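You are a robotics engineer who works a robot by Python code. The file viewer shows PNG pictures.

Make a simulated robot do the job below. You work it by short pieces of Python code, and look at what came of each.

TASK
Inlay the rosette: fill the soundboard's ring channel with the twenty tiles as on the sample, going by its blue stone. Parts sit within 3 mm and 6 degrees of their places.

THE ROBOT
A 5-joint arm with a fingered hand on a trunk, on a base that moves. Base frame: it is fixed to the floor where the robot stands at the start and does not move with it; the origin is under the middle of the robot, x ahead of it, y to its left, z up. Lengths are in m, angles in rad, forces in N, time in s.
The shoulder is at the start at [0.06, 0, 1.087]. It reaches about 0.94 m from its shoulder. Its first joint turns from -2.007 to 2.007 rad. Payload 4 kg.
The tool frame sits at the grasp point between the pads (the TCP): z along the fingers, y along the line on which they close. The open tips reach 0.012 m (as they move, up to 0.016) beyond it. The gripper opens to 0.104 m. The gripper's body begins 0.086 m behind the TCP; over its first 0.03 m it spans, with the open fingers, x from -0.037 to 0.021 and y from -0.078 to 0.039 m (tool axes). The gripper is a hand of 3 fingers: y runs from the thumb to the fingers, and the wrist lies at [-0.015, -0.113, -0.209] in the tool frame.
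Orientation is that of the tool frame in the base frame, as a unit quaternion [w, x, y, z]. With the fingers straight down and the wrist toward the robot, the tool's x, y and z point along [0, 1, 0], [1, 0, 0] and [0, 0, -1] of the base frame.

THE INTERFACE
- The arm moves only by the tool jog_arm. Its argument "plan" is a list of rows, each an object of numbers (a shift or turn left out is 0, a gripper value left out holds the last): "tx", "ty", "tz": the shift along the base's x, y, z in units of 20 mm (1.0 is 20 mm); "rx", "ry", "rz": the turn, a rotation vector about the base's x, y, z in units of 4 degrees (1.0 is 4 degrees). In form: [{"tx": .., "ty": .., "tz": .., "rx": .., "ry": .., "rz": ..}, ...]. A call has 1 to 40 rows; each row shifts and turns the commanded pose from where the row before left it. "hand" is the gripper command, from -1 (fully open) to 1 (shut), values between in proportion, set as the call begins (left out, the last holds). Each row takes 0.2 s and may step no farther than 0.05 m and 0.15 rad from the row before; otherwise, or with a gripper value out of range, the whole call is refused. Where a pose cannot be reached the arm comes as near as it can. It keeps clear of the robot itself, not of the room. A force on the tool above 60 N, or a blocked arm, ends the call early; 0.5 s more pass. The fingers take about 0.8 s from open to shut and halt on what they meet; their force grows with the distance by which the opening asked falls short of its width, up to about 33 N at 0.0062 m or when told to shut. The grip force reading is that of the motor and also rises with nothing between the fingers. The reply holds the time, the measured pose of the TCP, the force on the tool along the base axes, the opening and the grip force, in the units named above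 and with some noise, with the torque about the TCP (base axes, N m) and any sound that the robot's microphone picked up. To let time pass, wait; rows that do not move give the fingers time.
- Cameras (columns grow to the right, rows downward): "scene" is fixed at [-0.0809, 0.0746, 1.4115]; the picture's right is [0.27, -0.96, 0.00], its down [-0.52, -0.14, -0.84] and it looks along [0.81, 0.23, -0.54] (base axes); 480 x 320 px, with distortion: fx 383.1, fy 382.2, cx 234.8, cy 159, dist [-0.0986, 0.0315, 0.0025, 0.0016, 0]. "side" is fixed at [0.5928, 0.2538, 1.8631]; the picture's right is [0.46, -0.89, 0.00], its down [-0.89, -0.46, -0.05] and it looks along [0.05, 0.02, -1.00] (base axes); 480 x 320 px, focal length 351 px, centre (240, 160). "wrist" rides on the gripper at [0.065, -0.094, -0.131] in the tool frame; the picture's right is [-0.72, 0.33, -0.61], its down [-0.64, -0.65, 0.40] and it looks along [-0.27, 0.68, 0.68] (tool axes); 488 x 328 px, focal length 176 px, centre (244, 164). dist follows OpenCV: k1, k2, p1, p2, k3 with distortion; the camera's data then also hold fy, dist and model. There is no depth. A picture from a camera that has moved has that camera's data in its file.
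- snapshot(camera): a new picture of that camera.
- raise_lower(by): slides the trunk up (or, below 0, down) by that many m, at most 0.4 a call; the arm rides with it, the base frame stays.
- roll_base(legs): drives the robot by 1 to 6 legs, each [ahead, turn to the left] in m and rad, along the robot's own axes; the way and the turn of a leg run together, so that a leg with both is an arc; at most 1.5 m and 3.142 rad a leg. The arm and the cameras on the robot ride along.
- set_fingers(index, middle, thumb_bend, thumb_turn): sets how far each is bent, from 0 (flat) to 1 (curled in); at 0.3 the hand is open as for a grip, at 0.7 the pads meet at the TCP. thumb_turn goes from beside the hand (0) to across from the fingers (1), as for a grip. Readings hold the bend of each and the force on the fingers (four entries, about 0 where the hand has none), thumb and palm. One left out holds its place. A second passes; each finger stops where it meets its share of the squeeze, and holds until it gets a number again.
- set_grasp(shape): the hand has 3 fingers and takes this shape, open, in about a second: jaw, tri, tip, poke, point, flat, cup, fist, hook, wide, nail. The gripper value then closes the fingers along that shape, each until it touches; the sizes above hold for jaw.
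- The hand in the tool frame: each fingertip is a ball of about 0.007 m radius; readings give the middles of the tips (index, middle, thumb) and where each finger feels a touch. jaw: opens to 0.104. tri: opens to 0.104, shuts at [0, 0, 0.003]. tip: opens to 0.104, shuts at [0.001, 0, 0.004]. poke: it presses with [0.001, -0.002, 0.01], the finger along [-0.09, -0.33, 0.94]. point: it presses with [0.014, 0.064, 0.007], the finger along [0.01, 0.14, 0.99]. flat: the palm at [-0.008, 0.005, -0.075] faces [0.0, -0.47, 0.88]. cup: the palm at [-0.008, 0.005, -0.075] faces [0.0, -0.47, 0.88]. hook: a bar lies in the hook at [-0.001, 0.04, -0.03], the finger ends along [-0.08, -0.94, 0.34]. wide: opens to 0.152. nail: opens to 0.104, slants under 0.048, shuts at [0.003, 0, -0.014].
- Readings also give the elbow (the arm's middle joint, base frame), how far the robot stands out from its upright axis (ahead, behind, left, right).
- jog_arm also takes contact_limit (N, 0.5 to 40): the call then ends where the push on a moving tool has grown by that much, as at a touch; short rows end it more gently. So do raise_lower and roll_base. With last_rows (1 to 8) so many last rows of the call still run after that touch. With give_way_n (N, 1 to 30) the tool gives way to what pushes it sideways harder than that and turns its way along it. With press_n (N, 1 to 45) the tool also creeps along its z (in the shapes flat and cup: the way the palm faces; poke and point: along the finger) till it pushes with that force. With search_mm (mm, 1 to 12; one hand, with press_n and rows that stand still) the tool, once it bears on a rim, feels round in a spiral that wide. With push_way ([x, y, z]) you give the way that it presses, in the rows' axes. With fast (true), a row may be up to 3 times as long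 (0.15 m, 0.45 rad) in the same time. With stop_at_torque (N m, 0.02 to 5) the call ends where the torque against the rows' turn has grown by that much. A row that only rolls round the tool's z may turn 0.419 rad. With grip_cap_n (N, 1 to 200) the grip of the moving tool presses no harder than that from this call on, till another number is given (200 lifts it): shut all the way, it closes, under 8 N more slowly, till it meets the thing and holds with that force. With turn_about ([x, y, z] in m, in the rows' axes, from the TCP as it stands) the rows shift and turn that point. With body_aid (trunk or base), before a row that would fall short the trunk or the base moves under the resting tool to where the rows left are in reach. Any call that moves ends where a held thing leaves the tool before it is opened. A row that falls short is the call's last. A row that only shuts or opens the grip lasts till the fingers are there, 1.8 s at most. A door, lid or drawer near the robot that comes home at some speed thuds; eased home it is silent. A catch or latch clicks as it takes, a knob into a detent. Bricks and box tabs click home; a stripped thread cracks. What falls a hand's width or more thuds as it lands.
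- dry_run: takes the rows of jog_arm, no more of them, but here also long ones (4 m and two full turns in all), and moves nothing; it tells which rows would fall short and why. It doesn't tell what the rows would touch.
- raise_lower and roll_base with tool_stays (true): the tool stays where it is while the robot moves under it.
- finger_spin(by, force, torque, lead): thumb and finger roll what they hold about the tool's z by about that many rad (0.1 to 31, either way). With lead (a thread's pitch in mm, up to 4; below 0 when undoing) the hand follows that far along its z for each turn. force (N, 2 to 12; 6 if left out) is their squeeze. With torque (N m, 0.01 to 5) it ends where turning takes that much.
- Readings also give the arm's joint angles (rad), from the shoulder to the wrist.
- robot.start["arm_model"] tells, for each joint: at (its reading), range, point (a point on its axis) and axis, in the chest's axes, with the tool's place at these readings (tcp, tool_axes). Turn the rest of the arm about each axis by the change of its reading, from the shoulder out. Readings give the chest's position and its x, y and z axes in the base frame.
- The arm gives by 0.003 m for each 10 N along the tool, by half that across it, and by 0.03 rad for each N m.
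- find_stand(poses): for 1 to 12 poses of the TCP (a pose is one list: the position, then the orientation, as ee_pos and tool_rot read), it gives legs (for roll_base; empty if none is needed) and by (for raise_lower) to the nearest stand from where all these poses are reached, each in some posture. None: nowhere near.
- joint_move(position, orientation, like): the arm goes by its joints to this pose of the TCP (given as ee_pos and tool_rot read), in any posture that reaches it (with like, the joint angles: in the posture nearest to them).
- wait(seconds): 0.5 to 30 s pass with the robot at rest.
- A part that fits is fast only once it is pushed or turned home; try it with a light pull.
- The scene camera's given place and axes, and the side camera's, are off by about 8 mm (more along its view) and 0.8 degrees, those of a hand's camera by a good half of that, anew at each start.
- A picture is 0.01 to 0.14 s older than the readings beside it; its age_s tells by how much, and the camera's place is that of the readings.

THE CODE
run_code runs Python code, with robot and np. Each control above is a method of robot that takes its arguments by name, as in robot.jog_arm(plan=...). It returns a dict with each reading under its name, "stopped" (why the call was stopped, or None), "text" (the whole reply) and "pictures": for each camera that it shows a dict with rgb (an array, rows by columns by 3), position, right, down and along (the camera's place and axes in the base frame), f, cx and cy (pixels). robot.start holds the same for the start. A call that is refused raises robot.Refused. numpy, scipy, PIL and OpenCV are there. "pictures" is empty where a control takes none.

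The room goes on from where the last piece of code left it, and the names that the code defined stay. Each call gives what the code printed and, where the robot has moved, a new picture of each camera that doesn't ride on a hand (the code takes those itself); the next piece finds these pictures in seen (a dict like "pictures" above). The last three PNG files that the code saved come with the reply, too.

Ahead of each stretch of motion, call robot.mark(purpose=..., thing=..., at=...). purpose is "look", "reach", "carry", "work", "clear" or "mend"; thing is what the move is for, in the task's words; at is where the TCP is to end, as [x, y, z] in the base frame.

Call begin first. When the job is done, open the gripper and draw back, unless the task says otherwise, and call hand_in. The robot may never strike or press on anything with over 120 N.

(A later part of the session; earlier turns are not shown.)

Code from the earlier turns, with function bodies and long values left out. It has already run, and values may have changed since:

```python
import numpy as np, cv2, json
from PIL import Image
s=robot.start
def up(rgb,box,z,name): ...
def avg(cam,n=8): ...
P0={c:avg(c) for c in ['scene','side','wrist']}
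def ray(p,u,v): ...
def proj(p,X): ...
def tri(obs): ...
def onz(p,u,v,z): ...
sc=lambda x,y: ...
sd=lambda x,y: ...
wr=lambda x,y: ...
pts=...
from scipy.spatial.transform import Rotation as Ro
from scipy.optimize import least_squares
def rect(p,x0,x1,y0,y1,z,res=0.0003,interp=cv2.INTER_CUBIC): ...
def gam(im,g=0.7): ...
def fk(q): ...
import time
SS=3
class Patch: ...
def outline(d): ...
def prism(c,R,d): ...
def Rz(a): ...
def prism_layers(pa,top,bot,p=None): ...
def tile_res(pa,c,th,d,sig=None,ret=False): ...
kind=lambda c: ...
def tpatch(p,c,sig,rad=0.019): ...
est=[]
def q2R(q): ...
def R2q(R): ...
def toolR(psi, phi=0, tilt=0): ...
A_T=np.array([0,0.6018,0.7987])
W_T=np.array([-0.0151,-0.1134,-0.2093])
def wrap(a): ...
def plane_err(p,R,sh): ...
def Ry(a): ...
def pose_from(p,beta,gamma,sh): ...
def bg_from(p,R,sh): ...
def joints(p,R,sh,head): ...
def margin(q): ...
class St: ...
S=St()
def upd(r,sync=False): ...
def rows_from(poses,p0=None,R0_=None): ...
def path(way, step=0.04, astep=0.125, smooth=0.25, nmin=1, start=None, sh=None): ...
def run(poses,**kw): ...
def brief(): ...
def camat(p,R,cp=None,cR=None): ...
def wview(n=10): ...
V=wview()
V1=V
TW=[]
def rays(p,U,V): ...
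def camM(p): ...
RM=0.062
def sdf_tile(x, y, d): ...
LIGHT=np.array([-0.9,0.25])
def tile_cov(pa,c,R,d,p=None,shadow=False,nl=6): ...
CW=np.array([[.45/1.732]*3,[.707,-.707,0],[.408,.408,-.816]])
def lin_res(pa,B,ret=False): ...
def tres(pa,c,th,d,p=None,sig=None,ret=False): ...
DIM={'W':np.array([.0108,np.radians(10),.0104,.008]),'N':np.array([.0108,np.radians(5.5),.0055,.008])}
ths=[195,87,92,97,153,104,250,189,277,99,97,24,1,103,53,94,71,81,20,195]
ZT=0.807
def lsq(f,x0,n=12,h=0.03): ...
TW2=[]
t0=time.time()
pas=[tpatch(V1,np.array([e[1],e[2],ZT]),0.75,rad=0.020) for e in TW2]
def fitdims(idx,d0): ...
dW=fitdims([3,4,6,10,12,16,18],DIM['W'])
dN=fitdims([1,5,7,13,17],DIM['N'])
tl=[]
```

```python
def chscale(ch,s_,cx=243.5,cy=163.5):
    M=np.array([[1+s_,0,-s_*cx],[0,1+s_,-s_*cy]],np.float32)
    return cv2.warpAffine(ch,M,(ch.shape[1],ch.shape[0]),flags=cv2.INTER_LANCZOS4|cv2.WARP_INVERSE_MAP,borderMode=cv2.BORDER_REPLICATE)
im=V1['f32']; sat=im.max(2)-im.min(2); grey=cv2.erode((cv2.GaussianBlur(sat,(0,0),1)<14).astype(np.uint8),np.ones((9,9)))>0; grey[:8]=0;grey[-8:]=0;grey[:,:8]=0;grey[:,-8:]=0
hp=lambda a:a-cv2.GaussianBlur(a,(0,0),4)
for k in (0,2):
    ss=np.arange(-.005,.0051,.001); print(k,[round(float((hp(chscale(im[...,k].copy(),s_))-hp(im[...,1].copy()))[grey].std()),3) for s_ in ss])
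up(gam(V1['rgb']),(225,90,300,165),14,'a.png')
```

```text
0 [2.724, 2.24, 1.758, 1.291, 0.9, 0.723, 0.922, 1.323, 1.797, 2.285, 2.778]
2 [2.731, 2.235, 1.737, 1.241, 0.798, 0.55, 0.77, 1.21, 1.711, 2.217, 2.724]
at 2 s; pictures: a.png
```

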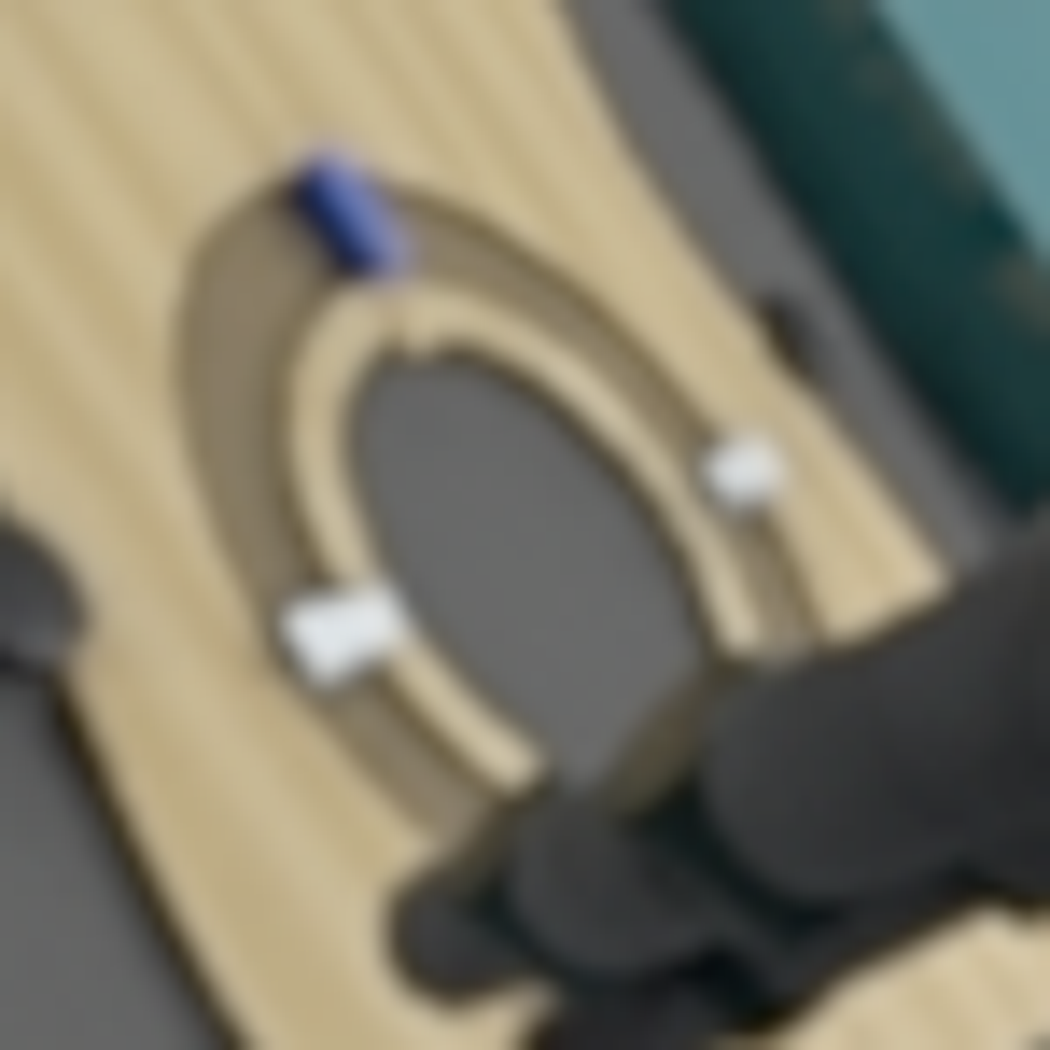

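```python
DIM={'W':np.array([.0106,np.radians(10.5),.0106,.009]),'N':np.array([.0106,np.radians(5.5),.0057,.009]),'S':np.array([.0106,np.radians(4),.0042,.009])}
WS=1.2
def meas_tile(p,c,th,k,sig,fixth=False,rad=0.020):
    c=np.array(c,float); pa=tpatch(p,c,sig,rad=rad)
    if fixth:
        x,cost,H,r=lsq(lambda v:tres(pa,c+[v[0]/1e3,v[1]/1e3,0],th,DIM[k]),[0,0]); x=np.r_[x,th*10]
    else: x,cost,H,r=lsq(lambda v:tres(pa,c+[v[0]/1e3,v[1]/1e3,0],v[2]/10,DIM[k]),[0,0,th*10])
    c=c+[x[0]/1e3,x[1]/1e3,0]
    return c,x[2]/10,proj(p,c)[0],r.std()
OBS=[] # (view name/obj, point id, uv)
V0=P0['wrist']; V0['tp']=np.array(s['ee_pos']);V0['tR']=q2R(s['tool_rot'])
for i,e in enumerate(TW2):
    k=kind(e[0]); c,th,uv,sd_=meas_tile(V1,[e[1],e[2],ZT],np.radians(e[3]),k,WS); TW2[i][1:]=[c[0],c[1],np.degrees(th)%360]; OBS.append((V1,i,uv))
    OBS.append((P0['side'],i,meas_tile(P0['side'],[est[i][1],est[i][2],.796],th,k,0.3,True)[2]))
    OBS.append((P0['scene'],i,meas_tile(P0['scene'],[*est[i][4],.796],th,k,0.7,True)[2]))
for i,uv in [(15,(29,132)),(19,(61,166)),(18,(17,182))]:
    OBS.append((V0,i,meas_tile(V0,onz(V0,*uv,ZT),np.radians(TW2[i][3]),'W',WS,True)[2]))
st_uv={'blue':(90,(250,105.5)),'wfar':(0,(278,123.5)),'wright':(-90,None),'wnear':(180,(249.3,135.3))}
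for n,(k,(a,u1)) in enumerate(st_uv.items()):
    for p,uv,sg in zip([P0['scene'],P0['side'],V0,V1],pts[k]+[u1],[.7,.3,WS,WS]):
        if uv is None: continue
        OBS.append((p,20+n,meas_tile(p,onz(p,*uv,0.815),np.radians(a),'S',sg,True,rad=0.013)[2]))
def adjcam(p,v):
    # v: shift (mm) and turn (deg) in the camera's own axes
    M=camM(p); M2=M@Ro.from_rotvec(np.radians(v[3:6])).as_matrix(); q=dict(p)
    q.update(position=p['position']+M@np.array(v[:3])/1e3,right=M2[:,0],down=M2[:,1],along=M2[:,2]); return q
def ba(v):
    cams={id(P0['scene']):adjcam(P0['scene'],v[0:6]),id(P0['side']):adjcam(P0['side'],v[6:12]),id(V0):adjcam(V0,v[12:18]),id(V1):adjcam(V1,v[12:18])}
    X=np.c_[v[20:].reshape(-1,2),np.r_[np.full(20,v[18]),np.full(4,v[19])]]
    res=[(proj(cams[id(p)],X[i])[0]-uv)/(0.2 if i<20 else 0.35) for p,i,uv in OBS]
    return np.r_[np.concatenate(res),v[0:3]/[4,4,7],v[3:6]/.5,v[6:9]/[4,4,7],v[9:12]/.5,v[12:15]/[2.5,2.5,4],v[15:18]/.3]
v0=np.r_[np.zeros(18),ZT,0.815,np.array([e[1:3] for e in TW2]).ravel(),.763,.368,.826,.306,.764,.244,.702,.306]
R_=least_squares(ba,v0,x_scale='jac'); v=R_.x; sdv=np.sqrt(np.diag(np.linalg.inv(R_.jac.T@R_.jac)))
print(R_.cost,len(R_.fun)); print(v[:20]);print(sdv[:24]); X=v[20:].reshape(-1,2); print(X[20:],X[20:].mean(0),np.linalg.norm(X[20:]-X[20:].mean(0),axis=1))
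for nm,pp in [('scene',P0['scene']),('side',P0['side']),('V0',V0),('V1',V1)]:
    print(nm,np.std([R_.fun[2*j:2*j+2]*.2 for j,o in enumerate(OBS) if o[0] is pp],0))
BA0=v.copy()
print([(i,e[0],round(e[3])) for i,e in enumerate(TW2)])
```

```text
58.5044369285975 174
[ -0.1376  -3.7366  -1.449    0.0357   0.6784  -0.0527  -0.1107   1.397  -10.3684  -0.2937   0.1      0.0233  -1.9039   0.7717   4.3204   0.3621  -0.148
   0.1629   0.8088   0.8191]
[2.1531 2.5481 2.2879 0.1393 0.1915 0.1398 3.6005 3.6568 4.0454 0.2242 0.2124 0.1988 1.8266 1.6367 2.894  0.1748 0.1402 0.1449 0.0034 0.0036 0.0023 0.0026
 0.0025 0.0025]
[[0.7577 0.3585]
 [0.8198 0.298 ]
 [0.7623 0.2382]
 [0.6971 0.2971]] [0.7592 0.2979] [0.0606 0.0606 0.0599 0.0621]
scene [0.1359 0.1483]
side [0.1702 0.2842]
V0 [0.0896 0.2138]
V1 [0.0805 0.0799]
[(0, 'K', 196), (1, 'Y', 86), (2, 'B', 85), (3, 'G', 95), (4, 'G', 157), (5, 'K', 100), (6, 'R', 248), (7, 'Y', 186), (8, 'R', 270), (9, 'Y', 96), (10, 'R', 95), (11, 'K', 28), (12, 'B', 3), (13, 'Y', 101), (14, 'B', 51), (15, 'R', 89), (16, 'B', 62), (17, 'K', 76), (18, 'G', 20), (19, 'G', 193)]
at 2 s; pictures: none, as the robot has not moved
```

```python
cS=adjcam(P0['scene'],BA0[0:6]);cD=adjcam(P0['side'],BA0[6:12]);c0=adjcam(V0,BA0[12:18]);c1=adjcam(V1,BA0[12:18])
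for n,a,b in [('sTL',(100,312),(62,643)),('sTR',(338,107),(251,270)),('sBR',(573,430),(548,421)),('sBL',(398,672),(389,731)),('corner',(1098,872),(936,1033)),('knob',(922,424),(885,485)),('knob2',(1031,200),(1092,85))]:
    print(n,tri([(cS,sc(*a)),(cD,sd(*b))]))
print('leg foot',onz(c0,168/3,771/3,0),onz(c0,128/3,805/3,0))
for uv in [(640/3,900/3),(700/3,900/3),(712/3,900/3)]:
    d=ray(cS,*uv); print('leg edge rays at x=.44', cS['position']+d*(0.44-cS['position'][0])/d[0])
print('far leg',onz(c0,597/3,360/3,0),onz(cS,850/3,622/3,0),onz(cS,835/3,620/3,0))
print('wall',onz(cD,345/3,683/3,0.0),onz(cD,200/3,955/3,0.0),onz(cS,410/3,955/3,0),onz(cD,235/3,483/3,.8))
print('teal',tri([(cS,(680/3,350/3)),(cD,(787/3,83/3))]),onz(cD,800/3,195/3,.85))
print('teal board',tri([(cS,(543/3,403/3)),(cD,(637/3,113/3))]),tri([(cS,(390/3,165/3)),(c1,(800/3,0))]))
Image.fromarray(np.hstack([gam(rect(c_,0.38,0.70,0.14,0.56,0.806,0.0006)) for c_ in (cS,cD,c1)])).save('a.png')
print('grey board edge',onz(c1,600/3,440/3,.806),onz(c1,752/3,648/3,.806),tri([(c1,(757/3,650/3)),(c0,(110,158.5)),(cS,sc(1186,538))]))
```

```text
sTL (array([0.4178, 0.5852, 0.9904]), [array([0.211 , 0.0427]), array([-0.1582,  0.0257])])
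sTR (array([0.5934, 0.5872, 0.9911]), [array([-0.5706, -0.0983]), array([0.5597, 0.0481])])
sBR (array([0.594 , 0.4855, 0.8199]), [array([0.1476, 0.0177]), array([-0.1165,  0.0077])])
sBL (array([0.42  , 0.4843, 0.8181]), [array([0.2995, 0.0312]), array([-0.2087,  0.01  ])])
corner (array([0.41  , 0.1713, 0.8034]), [array([0.0041, 0.0062]), array([-0.    ,  0.0108])])
knob (array([0.6432, 0.3185, 0.822 ]), [array([-0.5697, -0.0125]), array([0.4713, 0.111 ])])
knob2 (array([0.8708, 0.3202, 0.8207]), [array([0.0777, 0.0017]), array([-0.0745,  0.0088])])
leg foot [0.4672 0.2149 0.    ] [0.4202 0.2187 0.    ]
leg edge rays at x=.44 [0.44   0.2591 0.6851]
leg edge rays at x=.44 [0.44   0.2123 0.7016]
leg edge rays at x=.44 [0.44   0.2032 0.7048]
far leg [1.6742 0.2204 0.    ] [1.6399 0.2355 0.    ] [1.6382 0.2643 0.    ]
wall [0.0487 0.7142 0.    ] [-0.4814  0.7166  0.    ] [ 0.7504  0.714  -0.    ] [0.4074 0.7125 0.8   ]
teal (array([1.013 , 0.3923, 0.8549]), [array([-0.4489, -0.0096]), array([0.4902, 0.1334])]) [0.9204 0.3319 0.85  ]
teal board (array([0.9319, 0.5224, 0.8121]), [array([0.0805, 0.0079]), array([-0.0809,  0.0116])]) (array([1.9185, 1.2492, 0.7274]), [array([ 0.6002, -0.3355]), array([-0.4917, -0.2293])])
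grey board edge [0.5936 0.313  0.806 ] [0.6066 0.1792 0.806 ] (array([0.6089, 0.1766, 0.8079]), [array([ 0.8283, -0.2921]), array([0.4414, 0.7406]), array([-0.7015,  0.1888])])
at 2 s; pictures: a.png
```

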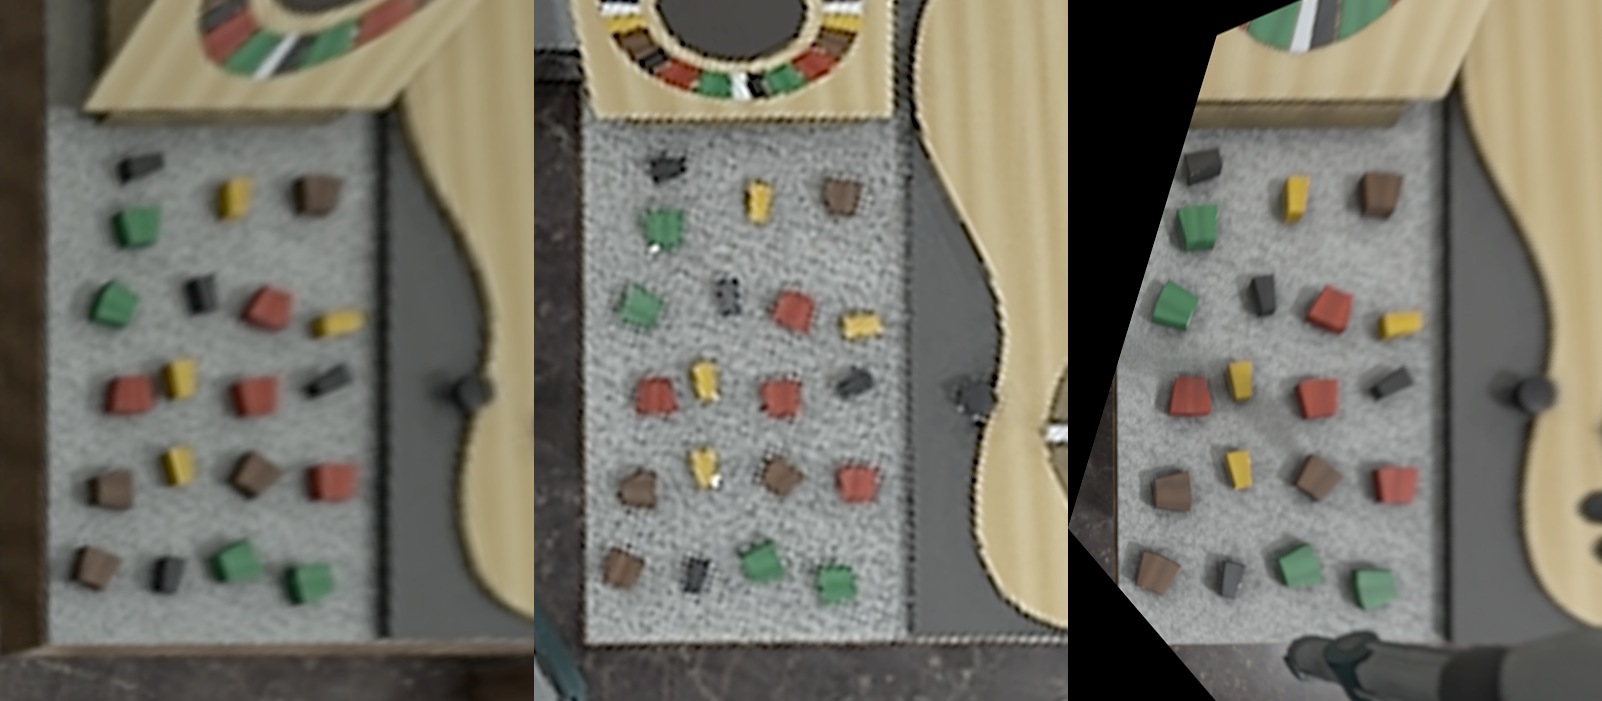

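```python
TILES=[dict(i=i,col=e[0],k=kind(e[0]),c=np.r_[X[i],BA0[18]],th=np.radians(e[3])) for i,e in enumerate(TW2)]
RC=np.array([0.7592,0.2979,BA0[19]]); RTH=np.radians(1.5)
PAT=['RKGYB','YBRGK','GRKBY','KGYRB']
def slots(aW=20.6,aN=11.0):
    aS=90-3*aW-2*aN; out=[]
    for q,pat in enumerate(PAT):
        a=90-90*q-aS/2
        for j,c in enumerate(pat):
            w=aN if kind(c)=='N' else aW; out.append(dict(col=c,k=kind(c),q=q,j=j,a=np.radians(a-w/2))); a-=w
    return out
SL=slots()
TC=np.array([0.56,0.32]);TR=0.55; SHZ=1.086
def stand(h,z=None):
    b=TC+TR*np.array([np.sin(h),-np.cos(h)]); return b,np.r_[b+0.06*np.array([np.cos(h),np.sin(h)]),SHZ if z is None else z]
SPH=np.array([[0,-.035,-.025,.012],[0,.04,-.025,.013],[-.012,.05,-.025,.013],[0,-.045,-.06,.018],[0,.05,-.06,.018],[-.008,-.055,-.10,.032],[-.008,.015,-.10,.03],[-.012,-.06,-.14,.045],[-.015,-.085,-.175,.05],[-.015,-.113,-.209,.058],[.068,-.102,-.14,.028],[.035,-.10,-.16,.03]])
def room_clear(p,R):
    c=p+SPH[:,:3]@R.T; r=SPH[:,3]
    n=np.array([0,-.862,.506]); ds=np.maximum.reduce([(c-[0,.485,.819])@n,c[:,2]-.995,.415-c[:,0],c[:,0]-.597])
    dg=np.maximum(.915-c[:,0],c[:,2]-.88); db=np.maximum(.92-c[:,0],(c-[0,.52,.812])@n)
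    return np.min(np.minimum.reduce([ds,dg,db,.71-c[:,1]])-r)
HS=np.radians(np.arange(-95,44.1,1.0))
def find_h(p,R,z=None,HS=HS):
    w=p+R@W_T;a=R@A_T
    sh=TC[None]+TR*np.c_[np.sin(HS),-np.cos(HS)]+0.06*np.c_[np.cos(HS),np.sin(HS)]
    d=w[None,:2]-sh; e=d[:,0]*a[1]-d[:,1]*a[0]; out=[]
    for k in np.where(e[:-1]*e[1:]<0)[0]:
        h=HS[k]+(HS[k+1]-HS[k])*e[k]/(e[k]-e[k+1]); s_=stand(h,z)[1]
        q=joints(p,R,s_,h); q2=joints(p+[0,0,.04],R,s_,h)
        if q is not None and q2 is not None and min(margin(q),margin(q2))>0.04 and q[2]>0.35 and room_clear(p,R)>0.02: out.append((h,abs(q[4])>1.8))
    return out
def options(z,PH=np.radians(np.arange(-30,30.1,3))):
    pk={};pl={}
    for side in (0,1):
        for ph in PH:
            for t in TILES: pk[t['i'],side,ph]=find_h(t['c']+[0,0,0.006],toolR(t['th']+side*np.pi,ph),z)
            for n,sl in enumerate(SL):
                a=sl['a']+RTH; pl[n,side,ph]=find_h(RC+[.061*np.cos(a),.061*np.sin(a),.006],toolR(a+side*np.pi,ph),z)
    O={}
    for t in TILES:
        for n,sl in enumerate(SL):
            if sl['col']!=t['col']: continue
            O[t['i'],n]=np.array([(h1,h2,ph,side,f1,f2) for side in(0,1) for ph in PH for h1,f1 in pk[t['i'],side,ph] for h2,f2 in pl[n,side,ph]]).reshape(-1,6)
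    return O
for z in (1.086,1.16,1.22):
    O=options(z); print('shoulder',z)
    for col in 'KYBGR':
        ts=[t['i'] for t in TILES if t['col']==col]; ns=[n for n,sl in enumerate(SL) if sl['col']==col]
        print(col,'slots',[round(np.degrees(SL[n]['a'])) for n in ns])
        for i in ts:
            print('  ',i,round(np.degrees(TILES[i]['th'])),[(lambda o:'-' if len(o)==0 else (lambda b:f"ph{np.degrees(b[2]):.0f} {np.degrees(b[0]):.0f}{'f' if b[4] else ''}>{np.degrees(b[1]):.0f}{'f' if b[5] else ''}")(o[np.argmin(np.abs(o[:,2]))]))(O[i,n]) for n in ns])
```

```text
shoulder 1.086
K slots [61, -81, -140, -189]
   0 196 ['-', '-', '-', '-']
   5 100 ['ph0 0>-13', 'ph-9 -14>14f', 'ph15 23>-21f', '-']
   11 28 ['ph0 -66>-13', 'ph-9 -79>14f', 'ph-9 -81f>-52', 'ph9 -58f>-86']
   17 76 ['ph0 -25>-13', 'ph-9 -35>14f', 'ph-9 -36f>-52', 'ph9 -19f>-86']
Y slots [29, -9, -171, -220]
   1 86 ['-', '-', '-', '-']
   7 186 ['-', '-', 'ph0 -93>-79', '-']
   9 96 ['ph0 -7>-51', 'ph6 2>-90', 'ph-9 -21f>-94', 'ph-12 -24>44']
   13 101 ['ph0 -3>-51', 'ph6 5>-90', 'ph-9 -16f>-94', 'ph-12 -19>44']
B slots [13, -24, -156, -257]
   2 85 ['-', '-', '-', '-']
   12 3 ['ph0 -87>-72', 'ph15 -71>-94', 'ph9 -81f>-43', 'ph0 -87>30']
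   14 51 ['ph0 -43>-72', 'ph15 -25>-94', 'ph-9 -56f>-73', 'ph0 -43>30']
   16 62 ['ph0 -39>-72', 'ph15 -24>-94', 'ph-9 -50f>-73', 'ph0 -39>30']
G slots [45, -66, -103, -204]
   3 95 ['-', '-', '-', '-']
   4 157 ['ph-12 43>-54', 'ph-12 43>26f', 'ph-12 43>-12f', 'ph-24 26>43']
   18 20 ['ph0 -67>-31', 'ph-9 -78>29f', 'ph-9 -78>-9f', 'ph18 -53f>-94']
   19 193 ['ph-9 -84f>-48', 'ph-9 -84f>29f', 'ph0 -70>5', 'ph18 -48>-94']
R slots [77, -45, -124, -236]
   6 248 ['ph9 -17>13f', '-', 'ph0 -31>-18', 'ph-9 -44>34f']
   8 270 ['ph-9 -30f>-10', 'ph-12 -33f>43f', 'ph0 -16>-18', 'ph-9 -30f>35']
   10 95 ['ph0 -3>5', 'ph-12 -20>43f', 'ph9 10>-10f', 'ph-3 -7>43']
   15 89 ['ph0 -5>5', 'ph-12 -20>43f', 'ph9 7>-10f', 'ph-3 -9>43']
shoulder 1.16
K slots [61, -81, -140, -189]
   0 196 ['-', '-', '-', '-']
   5 100 ['ph0 0>-13', 'ph-9 -14>14f', 'ph21 31>-15f', '-']
   11 28 ['ph0 -66>-13', 'ph-9 -79>14f', 'ph-9 -81f>-52', '-']
   17 76 ['ph0 -25>-13', 'ph-9 -35>14f', 'ph-9 -36f>-52', 'ph9 -19f>-86']
Y slots [29, -9, -171, -220]
   1 86 ['-', '-', '-', '-']
   7 186 ['-', '-', 'ph0 -93>-79', '-']
   9 96 ['ph0 -7>-51', 'ph12 11>-78', 'ph-9 -21f>-94', 'ph-12 -24>44']
   13 101 ['ph0 -3>-51', 'ph12 13>-78', 'ph-9 -16f>-94', 'ph-12 -19>44']
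B slots [13, -24, -156, -257]
   2 85 ['-', '-', '-', '-']
   12 3 ['ph0 -87>-72', 'ph15 -71>-94', 'ph9 -81f>-43', 'ph0 -87>30']
   14 51 ['ph0 -43>-72', 'ph15 -25>-94', 'ph-9 -56f>-73', 'ph0 -43>30']
   16 62 ['ph0 -39>-72', 'ph15 -24>-94', 'ph-9 -50f>-73', 'ph0 -39>30']
G slots [45, -66, -103, -204]
   3 95 ['-', '-', '-', '-']
   4 157 ['ph-12 43>-54', 'ph-12 43>26f', 'ph-12 43>-12f', 'ph-24 26>43']
   18 20 ['ph0 -67>-31', 'ph-9 -78>29f', 'ph-9 -78>-9f', 'ph18 -53f>-94']
   19 193 ['ph-9 -84f>-48', 'ph-9 -84f>29f', 'ph0 -70>5', 'ph18 -48>-94']
R slots [77, -45, -124, -236]
   6 248 ['ph9 -17>13f', '-', 'ph0 -31>-18', 'ph-9 -44>34f']
   8 270 ['ph-9 -30f>-10', 'ph-12 -33f>43f', 'ph0 -16>-18', 'ph-9 -30f>35']
   10 95 ['ph0 -3>5', 'ph-12 -20>43f', 'ph9 10>-10f', 'ph-3 -7>43']
   15 89 ['ph0 -5>5', 'ph-12 -20>43f', 'ph9 7>-10f', 'ph-3 -9>43']
shoulder 1.22
K slots [61, -81, -140, -189]
   0 196 ['-', '-', '-', '-']
   5 100 ['ph0 0>-13', 'ph-9 -14>14f', '-', '-']
   11 28 ['ph0 -66>-13', 'ph-9 -79>14f', '-', '-']
   17 76 ['ph0 -25>-13', 'ph-9 -35>14f', 'ph-9 -36f>-52', 'ph9 -19f>-86']
Y slots [29, -9, -171, -220]
   1 86 ['-', '-', '-', '-']
   7 186 ['-', '-', 'ph0 -93>-79', '-']
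   9 96 ['ph0 -7>-51', 'ph15 15>-73', 'ph-9 -21f>-94', 'ph-12 -24>44']
   13 101 ['ph0 -3>-51', 'ph15 17>-73', 'ph-9 -16f>-94', 'ph-12 -19>44']
B slots [13, -24, -156, -257]
   2 85 ['-', '-', '-', '-']
   12 3 ['ph3 -83>-66', 'ph21 -65>-84', 'ph9 -81f>-43', 'ph0 -87>30']
   14 51 ['ph3 -39>-66', 'ph21 -19>-84', 'ph-9 -56f>-73', 'ph0 -43>30']
   16 62 ['ph3 -36>-66', 'ph21 -18>-84', 'ph-9 -50f>-73', 'ph0 -39>30']
G slots [45, -66, -103, -204]
   3 95 ['-', '-', '-', '-']
   4 157 ['ph-12 43>-54', 'ph-12 43>26f', 'ph-12 43>-12f', 'ph-24 26>43']
   18 20 ['ph0 -67>-31', 'ph-9 -78>29f', 'ph-9 -78>-9f', 'ph18 -53f>-94']
   19 193 ['ph-9 -84f>-48', 'ph-3 -74>36', 'ph0 -70>5', 'ph18 -48>-94']
R slots [77, -45, -124, -236]
   6 248 ['ph15 -9>21f', 'ph-21 -60>36', 'ph0 -31>-18', 'ph-9 -44>34f']
   8 270 ['ph-9 -30f>-10', 'ph-12 -33f>43f', 'ph0 -16>-18', 'ph-9 -30f>35']
   10 95 ['ph0 -3>5', 'ph-12 -20>43f', 'ph9 10>-10f', 'ph-3 -7>43']
   15 89 ['ph0 -5>5', 'ph-12 -20>43f', 'ph9 7>-10f', 'ph-3 -9>43']
at 2 s; pictures: none, as the robot has not moved
```

```python
robot.mark(purpose='reach',thing='tiles',at=S.p.tolist())
r=upd(robot.set_grasp(shape='tip')); print(r['text'])
V=wview()
im=cv2.resize(gam(V['rgb'],0.55),None,fx=3,fy=3,interpolation=cv2.INTER_CUBIC)
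for cc,colr in [(V,(255,0,0)),(adjcam(V,BA0[12:18]),(0,255,0))]:
    for t in S.tips:
        X_=S.p+S.R@t; u=proj(cc,X_)[0]; cv2.circle(im,(int(u[0]*3),int(u[1]*3)),int(3*175.6*.007/((X_-cc['position'])@cc['along'])),colr,1)
Image.fromarray(im).save('a.png')
up(gam(avg('scene',4)['rgb'],0.55),(190,120,310,260),8,'b.png')
```

```text
clock: 3.0
ee_pos: [0.5341, 0.2227, 0.8943]
tool_rot: [-0.001, 0.549, 0.836, -0.001]
wrist_force: [-0.3, -0.5, -0.3]
wrist_torque: [-0.01, 0.02, -0.03]
grip_width: 0.0978
finger_force: 0.0
shape: tip
bend: [0.31, 0.92, 0.3, 0.97]
finger forces: [0.0, 0.1, 0.0, 0.1, 0.0, 0.0]
fingertips: [[0.0004, 0.0576, 0.0019], [-0.0097, -0.0027, -0.045], [0.0004, -0.059, 0.0021]]
joint angles: [-0.41, 0.45, 0.0, 2.096, 0.0, -0.049, 0.002]
elbow: [0.2272, 0.0717, 1.376]
trunk travel left (down, up): [-0.6, 0.39]
robot x, y, heading: [0.0005, 0.0026, -0.008]
stands out: [0.599, 0.286, 0.326, 0.326]
chest position: [-0.0004, 0.001, 1.0862]
chest axes: [[1.0, 0.0, 0.0], [0.0, 1.0, -0.0001], [0.0, 0.0001, 1.0]]
at 12 s; pictures: scene, side, a.png, b.png
```

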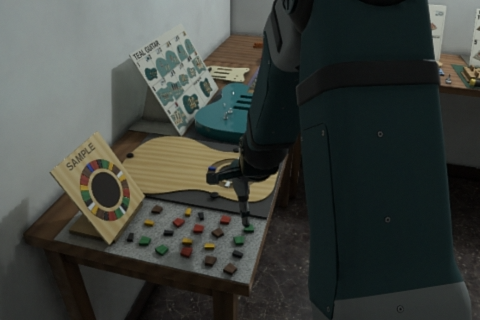

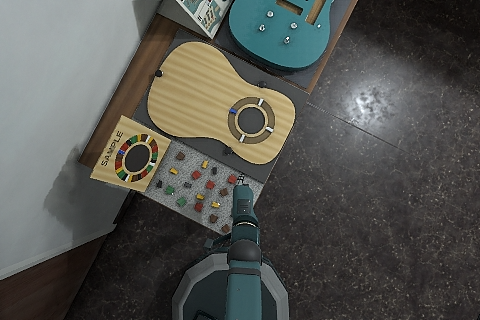

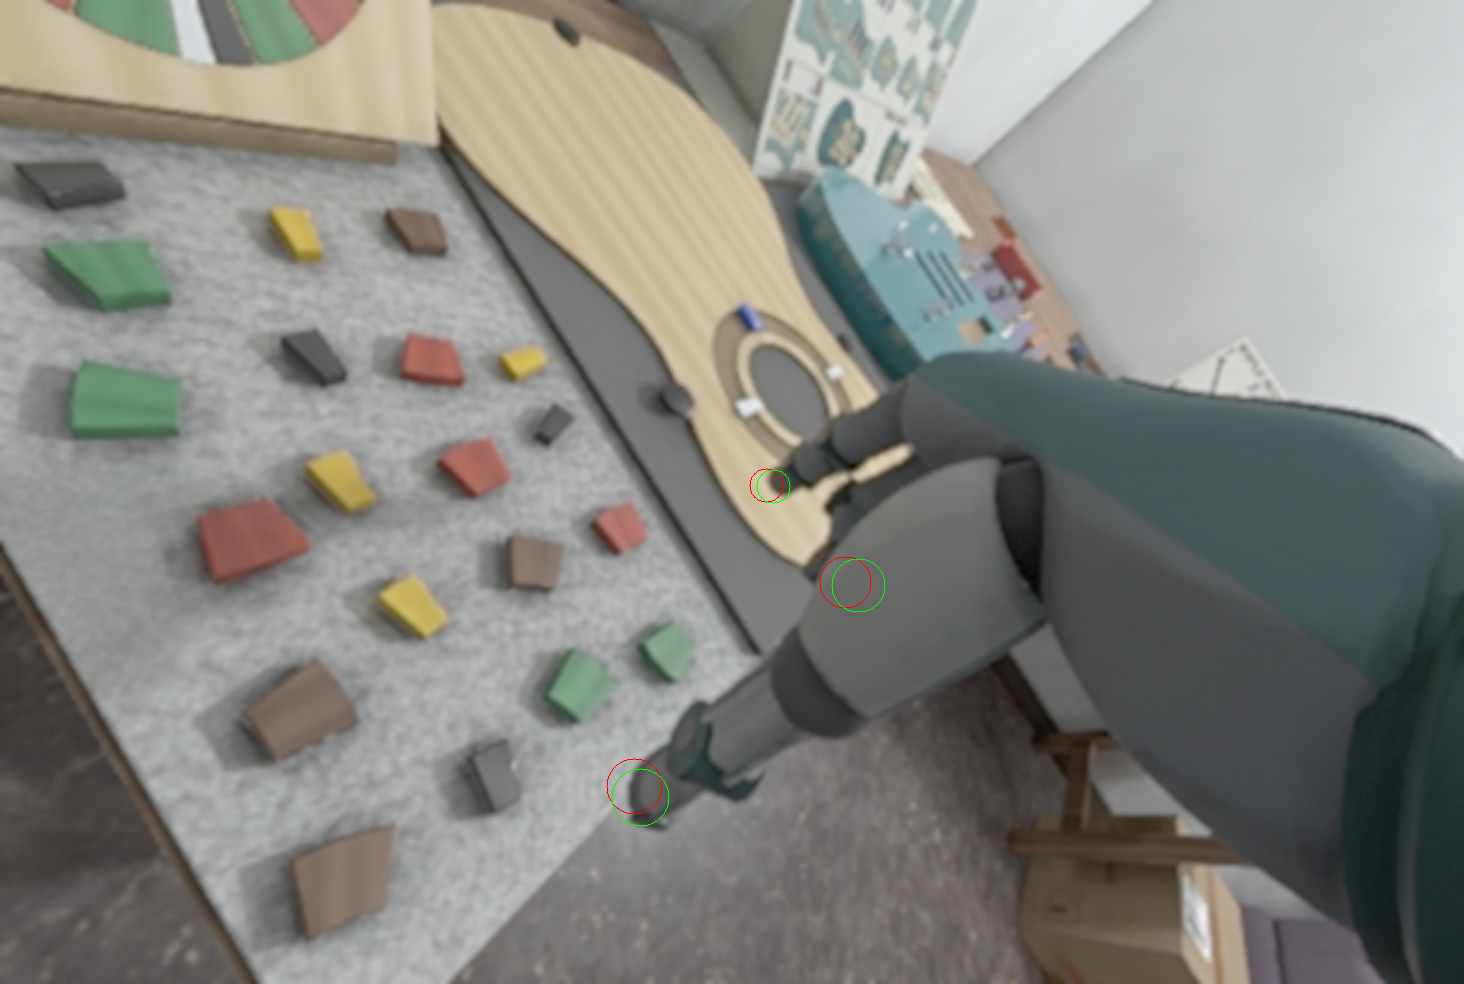

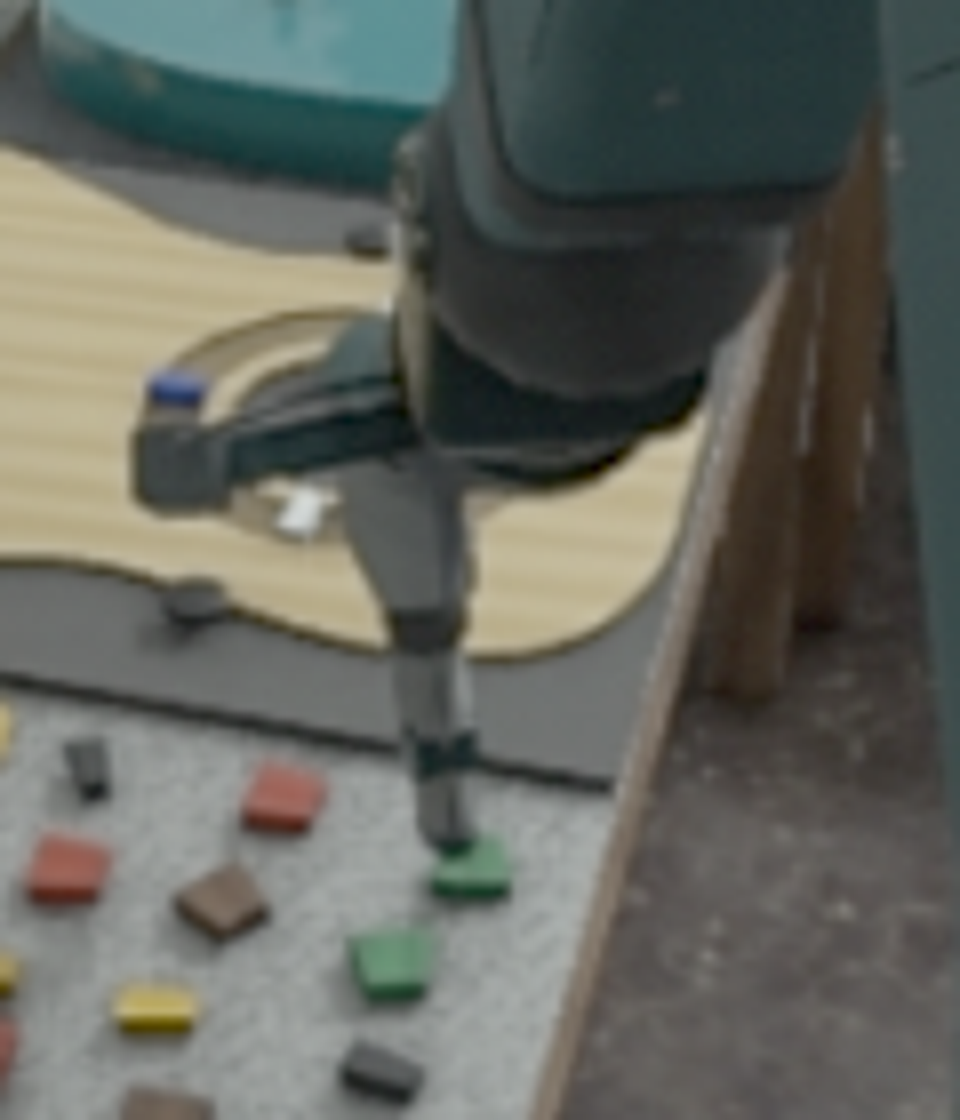

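```python
for t in S.tips: print(proj(cS,S.p+S.R@t),proj(cS,S.p+S.R@t-[0,0,.007]))
SPH=np.array([[0,-.033,-.025,.010],[0,.033,-.02,.009],[-.012,.032,-.025,.010],[0,-.042,-.06,.018],[0,.04,-.055,.013],[-.008,-.055,-.10,.03],[-.008,.015,-.10,.026],[-.012,-.06,-.14,.045],[-.015,-.085,-.175,.05],[-.015,-.113,-.209,.058],[.068,-.102,-.14,.022],[.035,-.10,-.16,.025]])
def find_h(p,R,z=None,HS=HS):
    w=p+R@W_T;a=R@A_T
    sh=TC[None]+TR*np.c_[np.sin(HS),-np.cos(HS)]+0.06*np.c_[np.cos(HS),np.sin(HS)]
    d=w[None,:2]-sh; e=d[:,0]*a[1]-d[:,1]*a[0]; out=[]
    for k in np.where(e[:-1]*e[1:]<0)[0]:
        h=HS[k]+(HS[k+1]-HS[k])*e[k]/(e[k]-e[k+1]); s_=stand(h,z)[1]
        q=joints(p,R,s_,h); q2=joints(p+[0,0,.04],R,s_,h)
        if q is not None and q2 is not None and min(margin(q),margin(q2))>0.06 and q[2]>0.45 and room_clear(p,R)>0.012: out.append((h,abs(q[4])>1.8))
    return out
OO={}
for z in (1.086,1.16):
    O=OO[z]=options(z,np.radians(np.arange(-27,27.1,3))); print('shoulder',z)
    for col in 'KYBGR':
        ts=[t['i'] for t in TILES if t['col']==col]; ns=[n for n,sl in enumerate(SL) if sl['col']==col]
        print(col,'slots',[round(np.degrees(SL[n]['a'])) for n in ns])
        for i in ts:
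            print('  ',i,round(np.degrees(TILES[i]['th'])),[(lambda o:'-' if len(o)==0 else (lambda b:f"ph{np.degrees(b[2]):.0f} {np.degrees(b[0]):.0f}{'f' if b[4] else ''}>{np.degrees(b[1]):.0f}{'f' if b[5] else ''}")(o[np.argmin(np.abs(o[:,2]))]))(O[i,n]) for n in ns])
```

```text
[[236.2672 190.3072]] [[236.2393 192.774 ]]
[[245.7376 189.2131]] [[245.6613 191.9165]]
[[245.0301 225.199 ]] [[244.9546 227.7921]]
shoulder 1.086
K slots [61, -81, -140, -189]
   0 196 ['-', '-', '-', '-']
   5 100 ['ph0 0>-13', 'ph-9 -14>14f', 'ph18 27>-18f', '-']
   11 28 ['ph0 -66>-13', 'ph-9 -79>14f', 'ph-9 -81f>-52', 'ph9 -58f>-86']
   17 76 ['ph0 -25>-13', 'ph-9 -35>14f', 'ph-9 -36f>-52', 'ph9 -19f>-86']
Y slots [29, -9, -171, -220]
   1 86 ['ph0 -14>-51', 'ph9 1>-84', '-', 'ph-12 -34>44']
   7 186 ['-', '-', 'ph0 -93>-79', '-']
   9 96 ['ph0 -7>-51', 'ph9 6>-84', 'ph-9 -21f>-94', 'ph-12 -24>44']
   13 101 ['ph0 -3>-51', 'ph9 9>-84', 'ph-9 -16f>-94', 'ph-12 -19>44']
B slots [13, -24, -156, -257]
   2 85 ['-', '-', '-', '-']
   12 3 ['ph0 -87>-72', 'ph15 -71>-94', 'ph9 -81f>-43', 'ph0 -87>30']
   14 51 ['ph0 -43>-72', 'ph15 -25>-94', 'ph-9 -56f>-73', 'ph0 -43>30']
   16 62 ['ph3 -36>-66', 'ph15 -24>-94', 'ph-9 -50f>-73', 'ph3 -36>34']
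G slots [45, -66, -103, -204]
   3 95 ['ph0 -10>-31', 'ph-9 -25>29f', 'ph-9 -25>-9f', '-']
   4 157 ['ph-12 43>-54', 'ph-12 43>26f', 'ph-12 43>-12f', 'ph-24 26>43']
   18 20 ['ph0 -67>-31', 'ph-9 -78>29f', 'ph-9 -78>-9f', 'ph18 -53f>-94']
   19 193 ['ph-9 -84f>-48', 'ph-9 -84f>29f', 'ph0 -70>5', 'ph18 -48>-94']
R slots [77, -45, -124, -236]
   6 248 ['ph9 -17>13f', '-', 'ph0 -31>-18', 'ph-9 -44>34f']
   8 270 ['ph-9 -30f>-10', 'ph-12 -33f>43f', 'ph0 -16>-18', 'ph-9 -30f>35']
   10 95 ['ph0 -3>5', 'ph-12 -20>43f', 'ph9 10>-10f', 'ph-3 -7>43']
   15 89 ['ph0 -5>5', 'ph-12 -20>43f', 'ph9 7>-10f', 'ph-3 -9>43']
shoulder 1.16
K slots [61, -81, -140, -189]
   0 196 ['-', '-', '-', '-']
   5 100 ['ph0 0>-13', 'ph-9 -14>14f', '-', '-']
   11 28 ['ph0 -66>-13', 'ph-9 -79>14f', '-', '-']
   17 76 ['ph0 -25>-13', 'ph-9 -35>14f', 'ph-9 -36f>-52', 'ph9 -19f>-86']
Y slots [29, -9, -171, -220]
   1 86 ['ph0 -14>-51', 'ph12 6>-78', '-', 'ph-12 -34>44']
   7 186 ['-', '-', 'ph0 -93>-79', '-']
   9 96 ['ph0 -7>-51', 'ph12 11>-78', 'ph-9 -21f>-94', 'ph-12 -24>44']
   13 101 ['ph0 -3>-51', 'ph12 13>-78', 'ph-9 -16f>-94', 'ph-12 -19>44']
B slots [13, -24, -156, -257]
   2 85 ['-', '-', '-', '-']
   12 3 ['ph0 -87>-72', 'ph15 -71>-94', 'ph9 -81f>-43', 'ph0 -87>30']
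   14 51 ['ph0 -43>-72', 'ph15 -25>-94', 'ph-9 -56f>-73', 'ph0 -43>30']
   16 62 ['ph0 -39>-72', 'ph15 -24>-94', 'ph-9 -50f>-73', 'ph0 -39>30']
G slots [45, -66, -103, -204]
   3 95 ['ph0 -10>-31', 'ph-9 -25>29f', 'ph-9 -25>-9f', '-']
   4 157 ['ph-12 43>-54', 'ph-12 43>26f', 'ph-12 43>-12f', 'ph-24 26>43']
   18 20 ['ph0 -67>-31', 'ph-9 -78>29f', 'ph-9 -78>-9f', 'ph18 -53f>-94']
   19 193 ['ph-9 -84f>-48', 'ph-9 -84f>29f', 'ph0 -70>5', 'ph18 -48>-94']
R slots [77, -45, -124, -236]
   6 248 ['ph9 -17>13f', '-', 'ph0 -31>-18', 'ph-9 -44>34f']
   8 270 ['ph-9 -30f>-10', 'ph-12 -33f>43f', 'ph0 -16>-18', 'ph-9 -30f>35']
   10 95 ['ph0 -3>5', 'ph-12 -20>43f', 'ph9 10>-10f', 'ph-3 -7>43']
   15 89 ['ph0 -5>5', 'ph-12 -20>43f', 'ph9 7>-10f', 'ph-3 -9>43']
at 12 s; pictures: none, as the robot has not moved
```

```python
def room_clear(p,R):
    c=p+SPH[:,:3]@R.T; r=SPH[:,3].copy(); r[:3]-=0.007
    n=np.array([0,-.862,.506]); ds=np.maximum.reduce([(c-[0,.485,.819])@n,c[:,2]-.995,.415-c[:,0],c[:,0]-.597])
    dg=np.maximum(.915-c[:,0],c[:,2]-.88); db=np.maximum(.92-c[:,0],(c-[0,.52,.812])@n)
    return np.min(np.minimum.reduce([ds,dg,db,.71-c[:,1]])-r)
def find_h(p,R,z=None,HS=np.radians(np.arange(-92,44.1,1.0))):
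    w=p+R@W_T;a=R@A_T; out=[]
    if room_clear(p,R)<0.012: return out
    for dh in (0,np.radians(20)):
        sh=TC[None]+TR*np.c_[np.sin(HS),-np.cos(HS)]+0.06*np.c_[np.cos(HS+dh),np.sin(HS+dh)]
        d=w[None,:2]-sh; e=d[:,0]*a[1]-d[:,1]*a[0]
        for k in np.where(e[:-1]*e[1:]<0)[0]:
            u=e[k]/(e[k]-e[k+1]); h=HS[k]+(HS[k+1]-HS[k])*u; s_=np.r_[sh[k]+(sh[k+1]-sh[k])*u,z or SHZ]
            q=joints(p,R,s_,h+dh); q2=joints(p+[0,0,.04],R,s_,h+dh)
            if q is not None and q2 is not None and min(margin(q),margin(q2))>0.06 and q[2]>0.45: out.append((h,abs(q[4])>1.8,dh>0))
        if out: break
    return out
def options(z,PH,tiles,slotsi):
    pk={};pl={}
    for side in (0,1):
        for ph in PH:
            for i in tiles: t=TILES[i]; pk[i,side,ph]=find_h(t['c']+[0,0,0.006],toolR(t['th']+side*np.pi,ph),z)
            for n in slotsi:
                a=SL[n]['a']+RTH; pl[n,side,ph]=find_h(RC+[.061*np.cos(a),.061*np.sin(a),.006],toolR(a+side*np.pi,ph),z)
    return {(i,n):np.array([(h1,h2,ph,side,f1,f2,d1,d2) for side in(0,1) for ph in PH for h1,f1,d1 in pk[i,side,ph] for h2,f2,d2 in pl[n,side,ph]]).reshape(-1,8) for i in tiles for n in slotsi if SL[n]['col']==TILES[i]['col']}
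def drive_cost(dh): 
    dh=np.abs(dh); return np.where(dh<np.radians(2.5),0,1.5+3.5*TR*dh)
def own_cost(o): return drive_cost(o[:,1]-o[:,0])+5*(o[:,4]!=o[:,5])+1.0*(o[:,4]+o[:,5])+2*(o[:,6]+o[:,7])+0.6*(np.degrees(o[:,2])/10)**2+0.15*np.clip(np.degrees(np.maximum(o[:,0],o[:,1]))-36,0,99)+0.15*np.clip(-np.degrees(np.minimum(o[:,0],o[:,1]))-85,0,99)
def seq_cost(seq,O,OC,h0,f0,ret=False):
    ph=np.array([h0]);pf=np.array([f0]);pc=np.zeros(1);back=[]
    for key in seq:
        o=O[key]
        if len(o)==0: return 1e6
        M=pc[:,None]+drive_cost(o[None,:,0]-ph[:,None])+5*(o[None,:,4]!=pf[:,None])
        back.append(M.argmin(0)); pc=M.min(0)+OC[key]; ph=o[:,1];pf=o[:,5]
    if not ret: return pc.min()
    k=pc.argmin();ch=[]
    for key,b in zip(seq[::-1],back[::-1]): ch.append(O[key][k]);k=b[k]
    return ch[::-1]
def order_pen(seq,done):
    have=set(done);pen=0
    for i,n in seq:
        j=SL[n]['j']; l=j==0 or n-1 in have; r=j==4 or n+1 in have
        if not(l or r): pen+=8
        if l and r and SL[n]['k']=='N': pen+=15
        have.add(n)
    return pen
def anneal(O,tiles,slotsi,done,h0,f0,iters=30000,seed=0,init=None,T0=5):
    import itertools,random
    rnd=random.Random(seed); OC={k:own_cost(o) for k,o in O.items()}
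    if init: seq=list(init)
    else:
        seq=[]
        for col in 'KYBGR':
            ts=[i for i in tiles if TILES[i]['col']==col];ns=[n for n in slotsi if SL[n]['col']==col]
            if not ts: continue
            best=min(itertools.permutations(ns),key=lambda pm:sum(OC[k].min() if len(OC[k]) else 1e5 for k in zip(ts,pm))); seq+=list(zip(ts,best))
        seq.sort(key=lambda k:k[1])
    F=lambda q:seq_cost(q,O,OC,h0,f0)+order_pen(q,done)
    c=F(seq);best=(c,list(seq))
    for it in range(iters):
        T=T0*(0.15/T0)**(it/iters); q=list(seq);u=rnd.random();a,b=rnd.randrange(len(q)),rnd.randrange(len(q))
        if u<.45: q.insert(b,q.pop(a))
        elif u<.6: q[a],q[b]=q[b],q[a]
        else:
            same=[m for m in range(len(q)) if m!=a and TILES[q[m][0]]['col']==TILES[q[a][0]]['col']]
            if not same: continue
            b=rnd.choice(same)
            if u<.8: q[a],q[b]=(q[b][0],q[a][1]),(q[a][0],q[b][1])
            else: q[a],q[b]=(q[a][0],q[b][1]),(q[b][0],q[a][1])
        c2=F(q)
        if c2<c or rnd.random()<np.exp((c-c2)/T):
            seq,c=q,c2
            if c<best[0]: best=(c,list(seq))
    return best[0],best[1],seq_cost(best[1],O,OC,h0,f0,True)
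def show_plan(res,done=()):
    print('cost',res[0],'pen',order_pen(res[1],done))
    for (i,n),o in zip(res[1],res[2]):
        print(f"tile {i:2d} {TILES[i]['col']} {np.degrees(TILES[i]['th']):4.0f} -> slot {n:2d} ({np.degrees(SL[n]['a'])%360:4.0f}) side {o[3]:.0f} lean {np.degrees(o[2]):4.0f}  h {np.degrees(o[0]):4.0f}{'f' if o[4] else ' '}{'t' if o[6] else ' '} -> {np.degrees(o[1]):4.0f}{'f' if o[5] else ' '}{'t' if o[7] else ' '}")
t0=time.time()
O=options(1.086,np.radians(np.arange(-27,27.1,3)),range(20),range(20))
res=anneal(O,range(20),range(20),[],np.radians(-35),0,iters=25000); show_plan(res); print(time.time()-t0)
```

```text
cost 116.43814441917084 pen 0
tile  2 B   85 -> slot 19 ( 103) side 0 lean  -15  h  -35   ->    9  
tile 13 Y  101 -> slot  5 ( 351) side 0 lean    9  h    9   ->  -84  
tile  0 K  196 -> slot 15 ( 171) side 1 lean    9  h  -84 t ->  -86  
tile 19 G  193 -> slot 10 ( 257) side 1 lean  -12  h  -87   ->  -12  
tile  6 R  248 -> slot 11 ( 236) side 1 lean   12  h  -13   ->   -1  
tile 10 R   95 -> slot  0 (  77) side 0 lean    0  h   -3   ->    5  
tile 16 B   62 -> slot  4 (  13) side 0 lean    3  h  -36   ->  -66  
tile 12 B    3 -> slot  6 ( 336) side 0 lean   18  h  -68   ->  -89  
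tile  4 G  157 -> slot 16 ( 156) side 1 lean   27  h  -92   ->  -83  
tile  7 Y  186 -> slot 14 ( 189) side 1 lean    6  h  -84   ->  -68  
tile 11 K   28 -> slot  1 (  61) side 0 lean    0  h  -66   ->  -13  
tile  5 K  100 -> slot  9 ( 279) side 0 lean   -9  h  -14   ->   14f 
tile 17 K   76 -> slot 12 ( 220) side 1 lean    9  h  -19f  ->  -23  
tile  3 G   95 -> slot  8 ( 294) side 0 lean   -9  h  -25   ->   29f 
tile  8 R  270 -> slot  7 ( 315) side 0 lean  -12  h  -33f  ->   43f 
tile 14 B   51 -> slot 13 ( 204) side 1 lean   18  h  -28f  ->  -30  
tile  1 Y   86 -> slot  3 (  29) side 0 lean   -9  h  -29   ->  -69  
tile 18 G   20 -> slot  2 (  45) side 0 lean    0  h  -67   ->  -31  
tile  9 Y   96 -> slot 17 ( 140) side 0 lean  -18  h  -31   ->   37  
tile 15 R   89 -> slot 18 ( 124) side 0 lean   -9  h  -16   ->   35  
18.18830680847168
at 12 s; pictures: none, as the robot has not moved
```

```python
MOUNT=BA0[12:18].copy()
def wc(V): return adjcam(V,MOUNT)
from scipy.optimize import brentq
def lean_for(p,psi,flip,sh=None):
    sh=S.sh if sh is None else sh
    f=lambda ph:plane_err(p,toolR(psi,ph),sh)
    ph=brentq(f,-0.9,0.9); R=toolR(psi,ph); b,g,az=bg_from(p,R,sh)
    assert (abs(g)>1.8)==bool(flip),(g,flip)
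    return ph,R,b,g
def hand_for(w): return float(1-2*w/0.104)
t=TILES[18]; ZM=0.8043
tgt=np.r_[t['c'][:2],ZM+0.042]
ph,R,b,g=lean_for(tgt,t['th'],0); print(np.degrees(ph))
# the commanded pose stood 3 mm off my record at the start; take the measured one
S.cp=np.mean([l['ee_pos'] for l in S.log[-2:]],0); S.cR=S.R.copy()
robot.mark(purpose='reach',thing='green tile',at=tgt.tolist())
r=run(path([(tgt,b,g)],step=0.02),hand=hand_for(0.032)); brief(); print(r['fingertips'],r['bend'])
V=wview(6); V2=V
def draw_tile(im,c_,c,R,k,z=3,colr=(0,255,0),off=(0,0),bottom=False):
    d=DIM[k]; P=[]
    for r_,sg in ((RM-d[0],1),(RM+d[0],-1)):
        hw=d[2]+(r_-RM)*np.tan(d[1]); 
        for a in sg*np.linspace(-1,1,7)*np.arcsin(hw/r_): P.append([r_*np.cos(a)-RM,r_*np.sin(a)])
    P=np.array(P)
    for zz in ([d[3]/2,-d[3]/2] if bottom else [d[3]/2]):
        u=(proj(c_,np.c_[P,np.full(len(P),zz)]@R.T+c)-off)*z-.5
        cv2.polylines(im,[np.round(u*16).astype(np.int32)],True,colr,1,cv2.LINE_AA,4)
def crop(V,box,z,g=0.6):
    x0,y0,x1,y1=box; return cv2.resize(gam(V['rgb'][y0:y1,x0:x1],g),None,fx=z,fy=z,interpolation=cv2.INTER_CUBIC)
def draw_tips(im,V,z,off,colr=(255,0,0)):
    cc=wc(V)
    for t in V['tips'][[0,2]]:
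        X_=V['tp']+V['tR']@t; u=(proj(cc,X_)[0]-off)*z; cv2.circle(im,(int(u[0]),int(u[1])),int(z*175.6*.007/((X_-cc['position'])@cc['along'])),colr,1,cv2.LINE_AA)
im=crop(V,(0,0,488,328),3)
for t_ in TILES: draw_tile(im,wc(V),t_['c'],Rz(t_['th']),t_['k'])
draw_tips(im,V,3,(0,0)); Image.fromarray(im).save('a.png')
im=crop(V,(170,150,300,260),9); draw_tips(im,V,9,(170,150)); Image.fromarray(im).save('b.png')
print(robot.snapshot(camera='wrist')['text'])
```

```text
2.8700449371231285
t 13.8 p [0.5175 0.2204 0.8457] err mm [ 0.8  0.3 -0.6] rot err deg [0.09 0.01 0.02] F [0.5 0.  0.9] w 0.0367 ff 2.7
[[0.0002, 0.024, 0.0038], [-0.0085, -0.0033, -0.0465], [-0.0006, -0.0258, 0.0033]] [0.56, 0.93, 0.53, 1.0]
taken
at 14 s; pictures: scene, side, a.png, b.png
```

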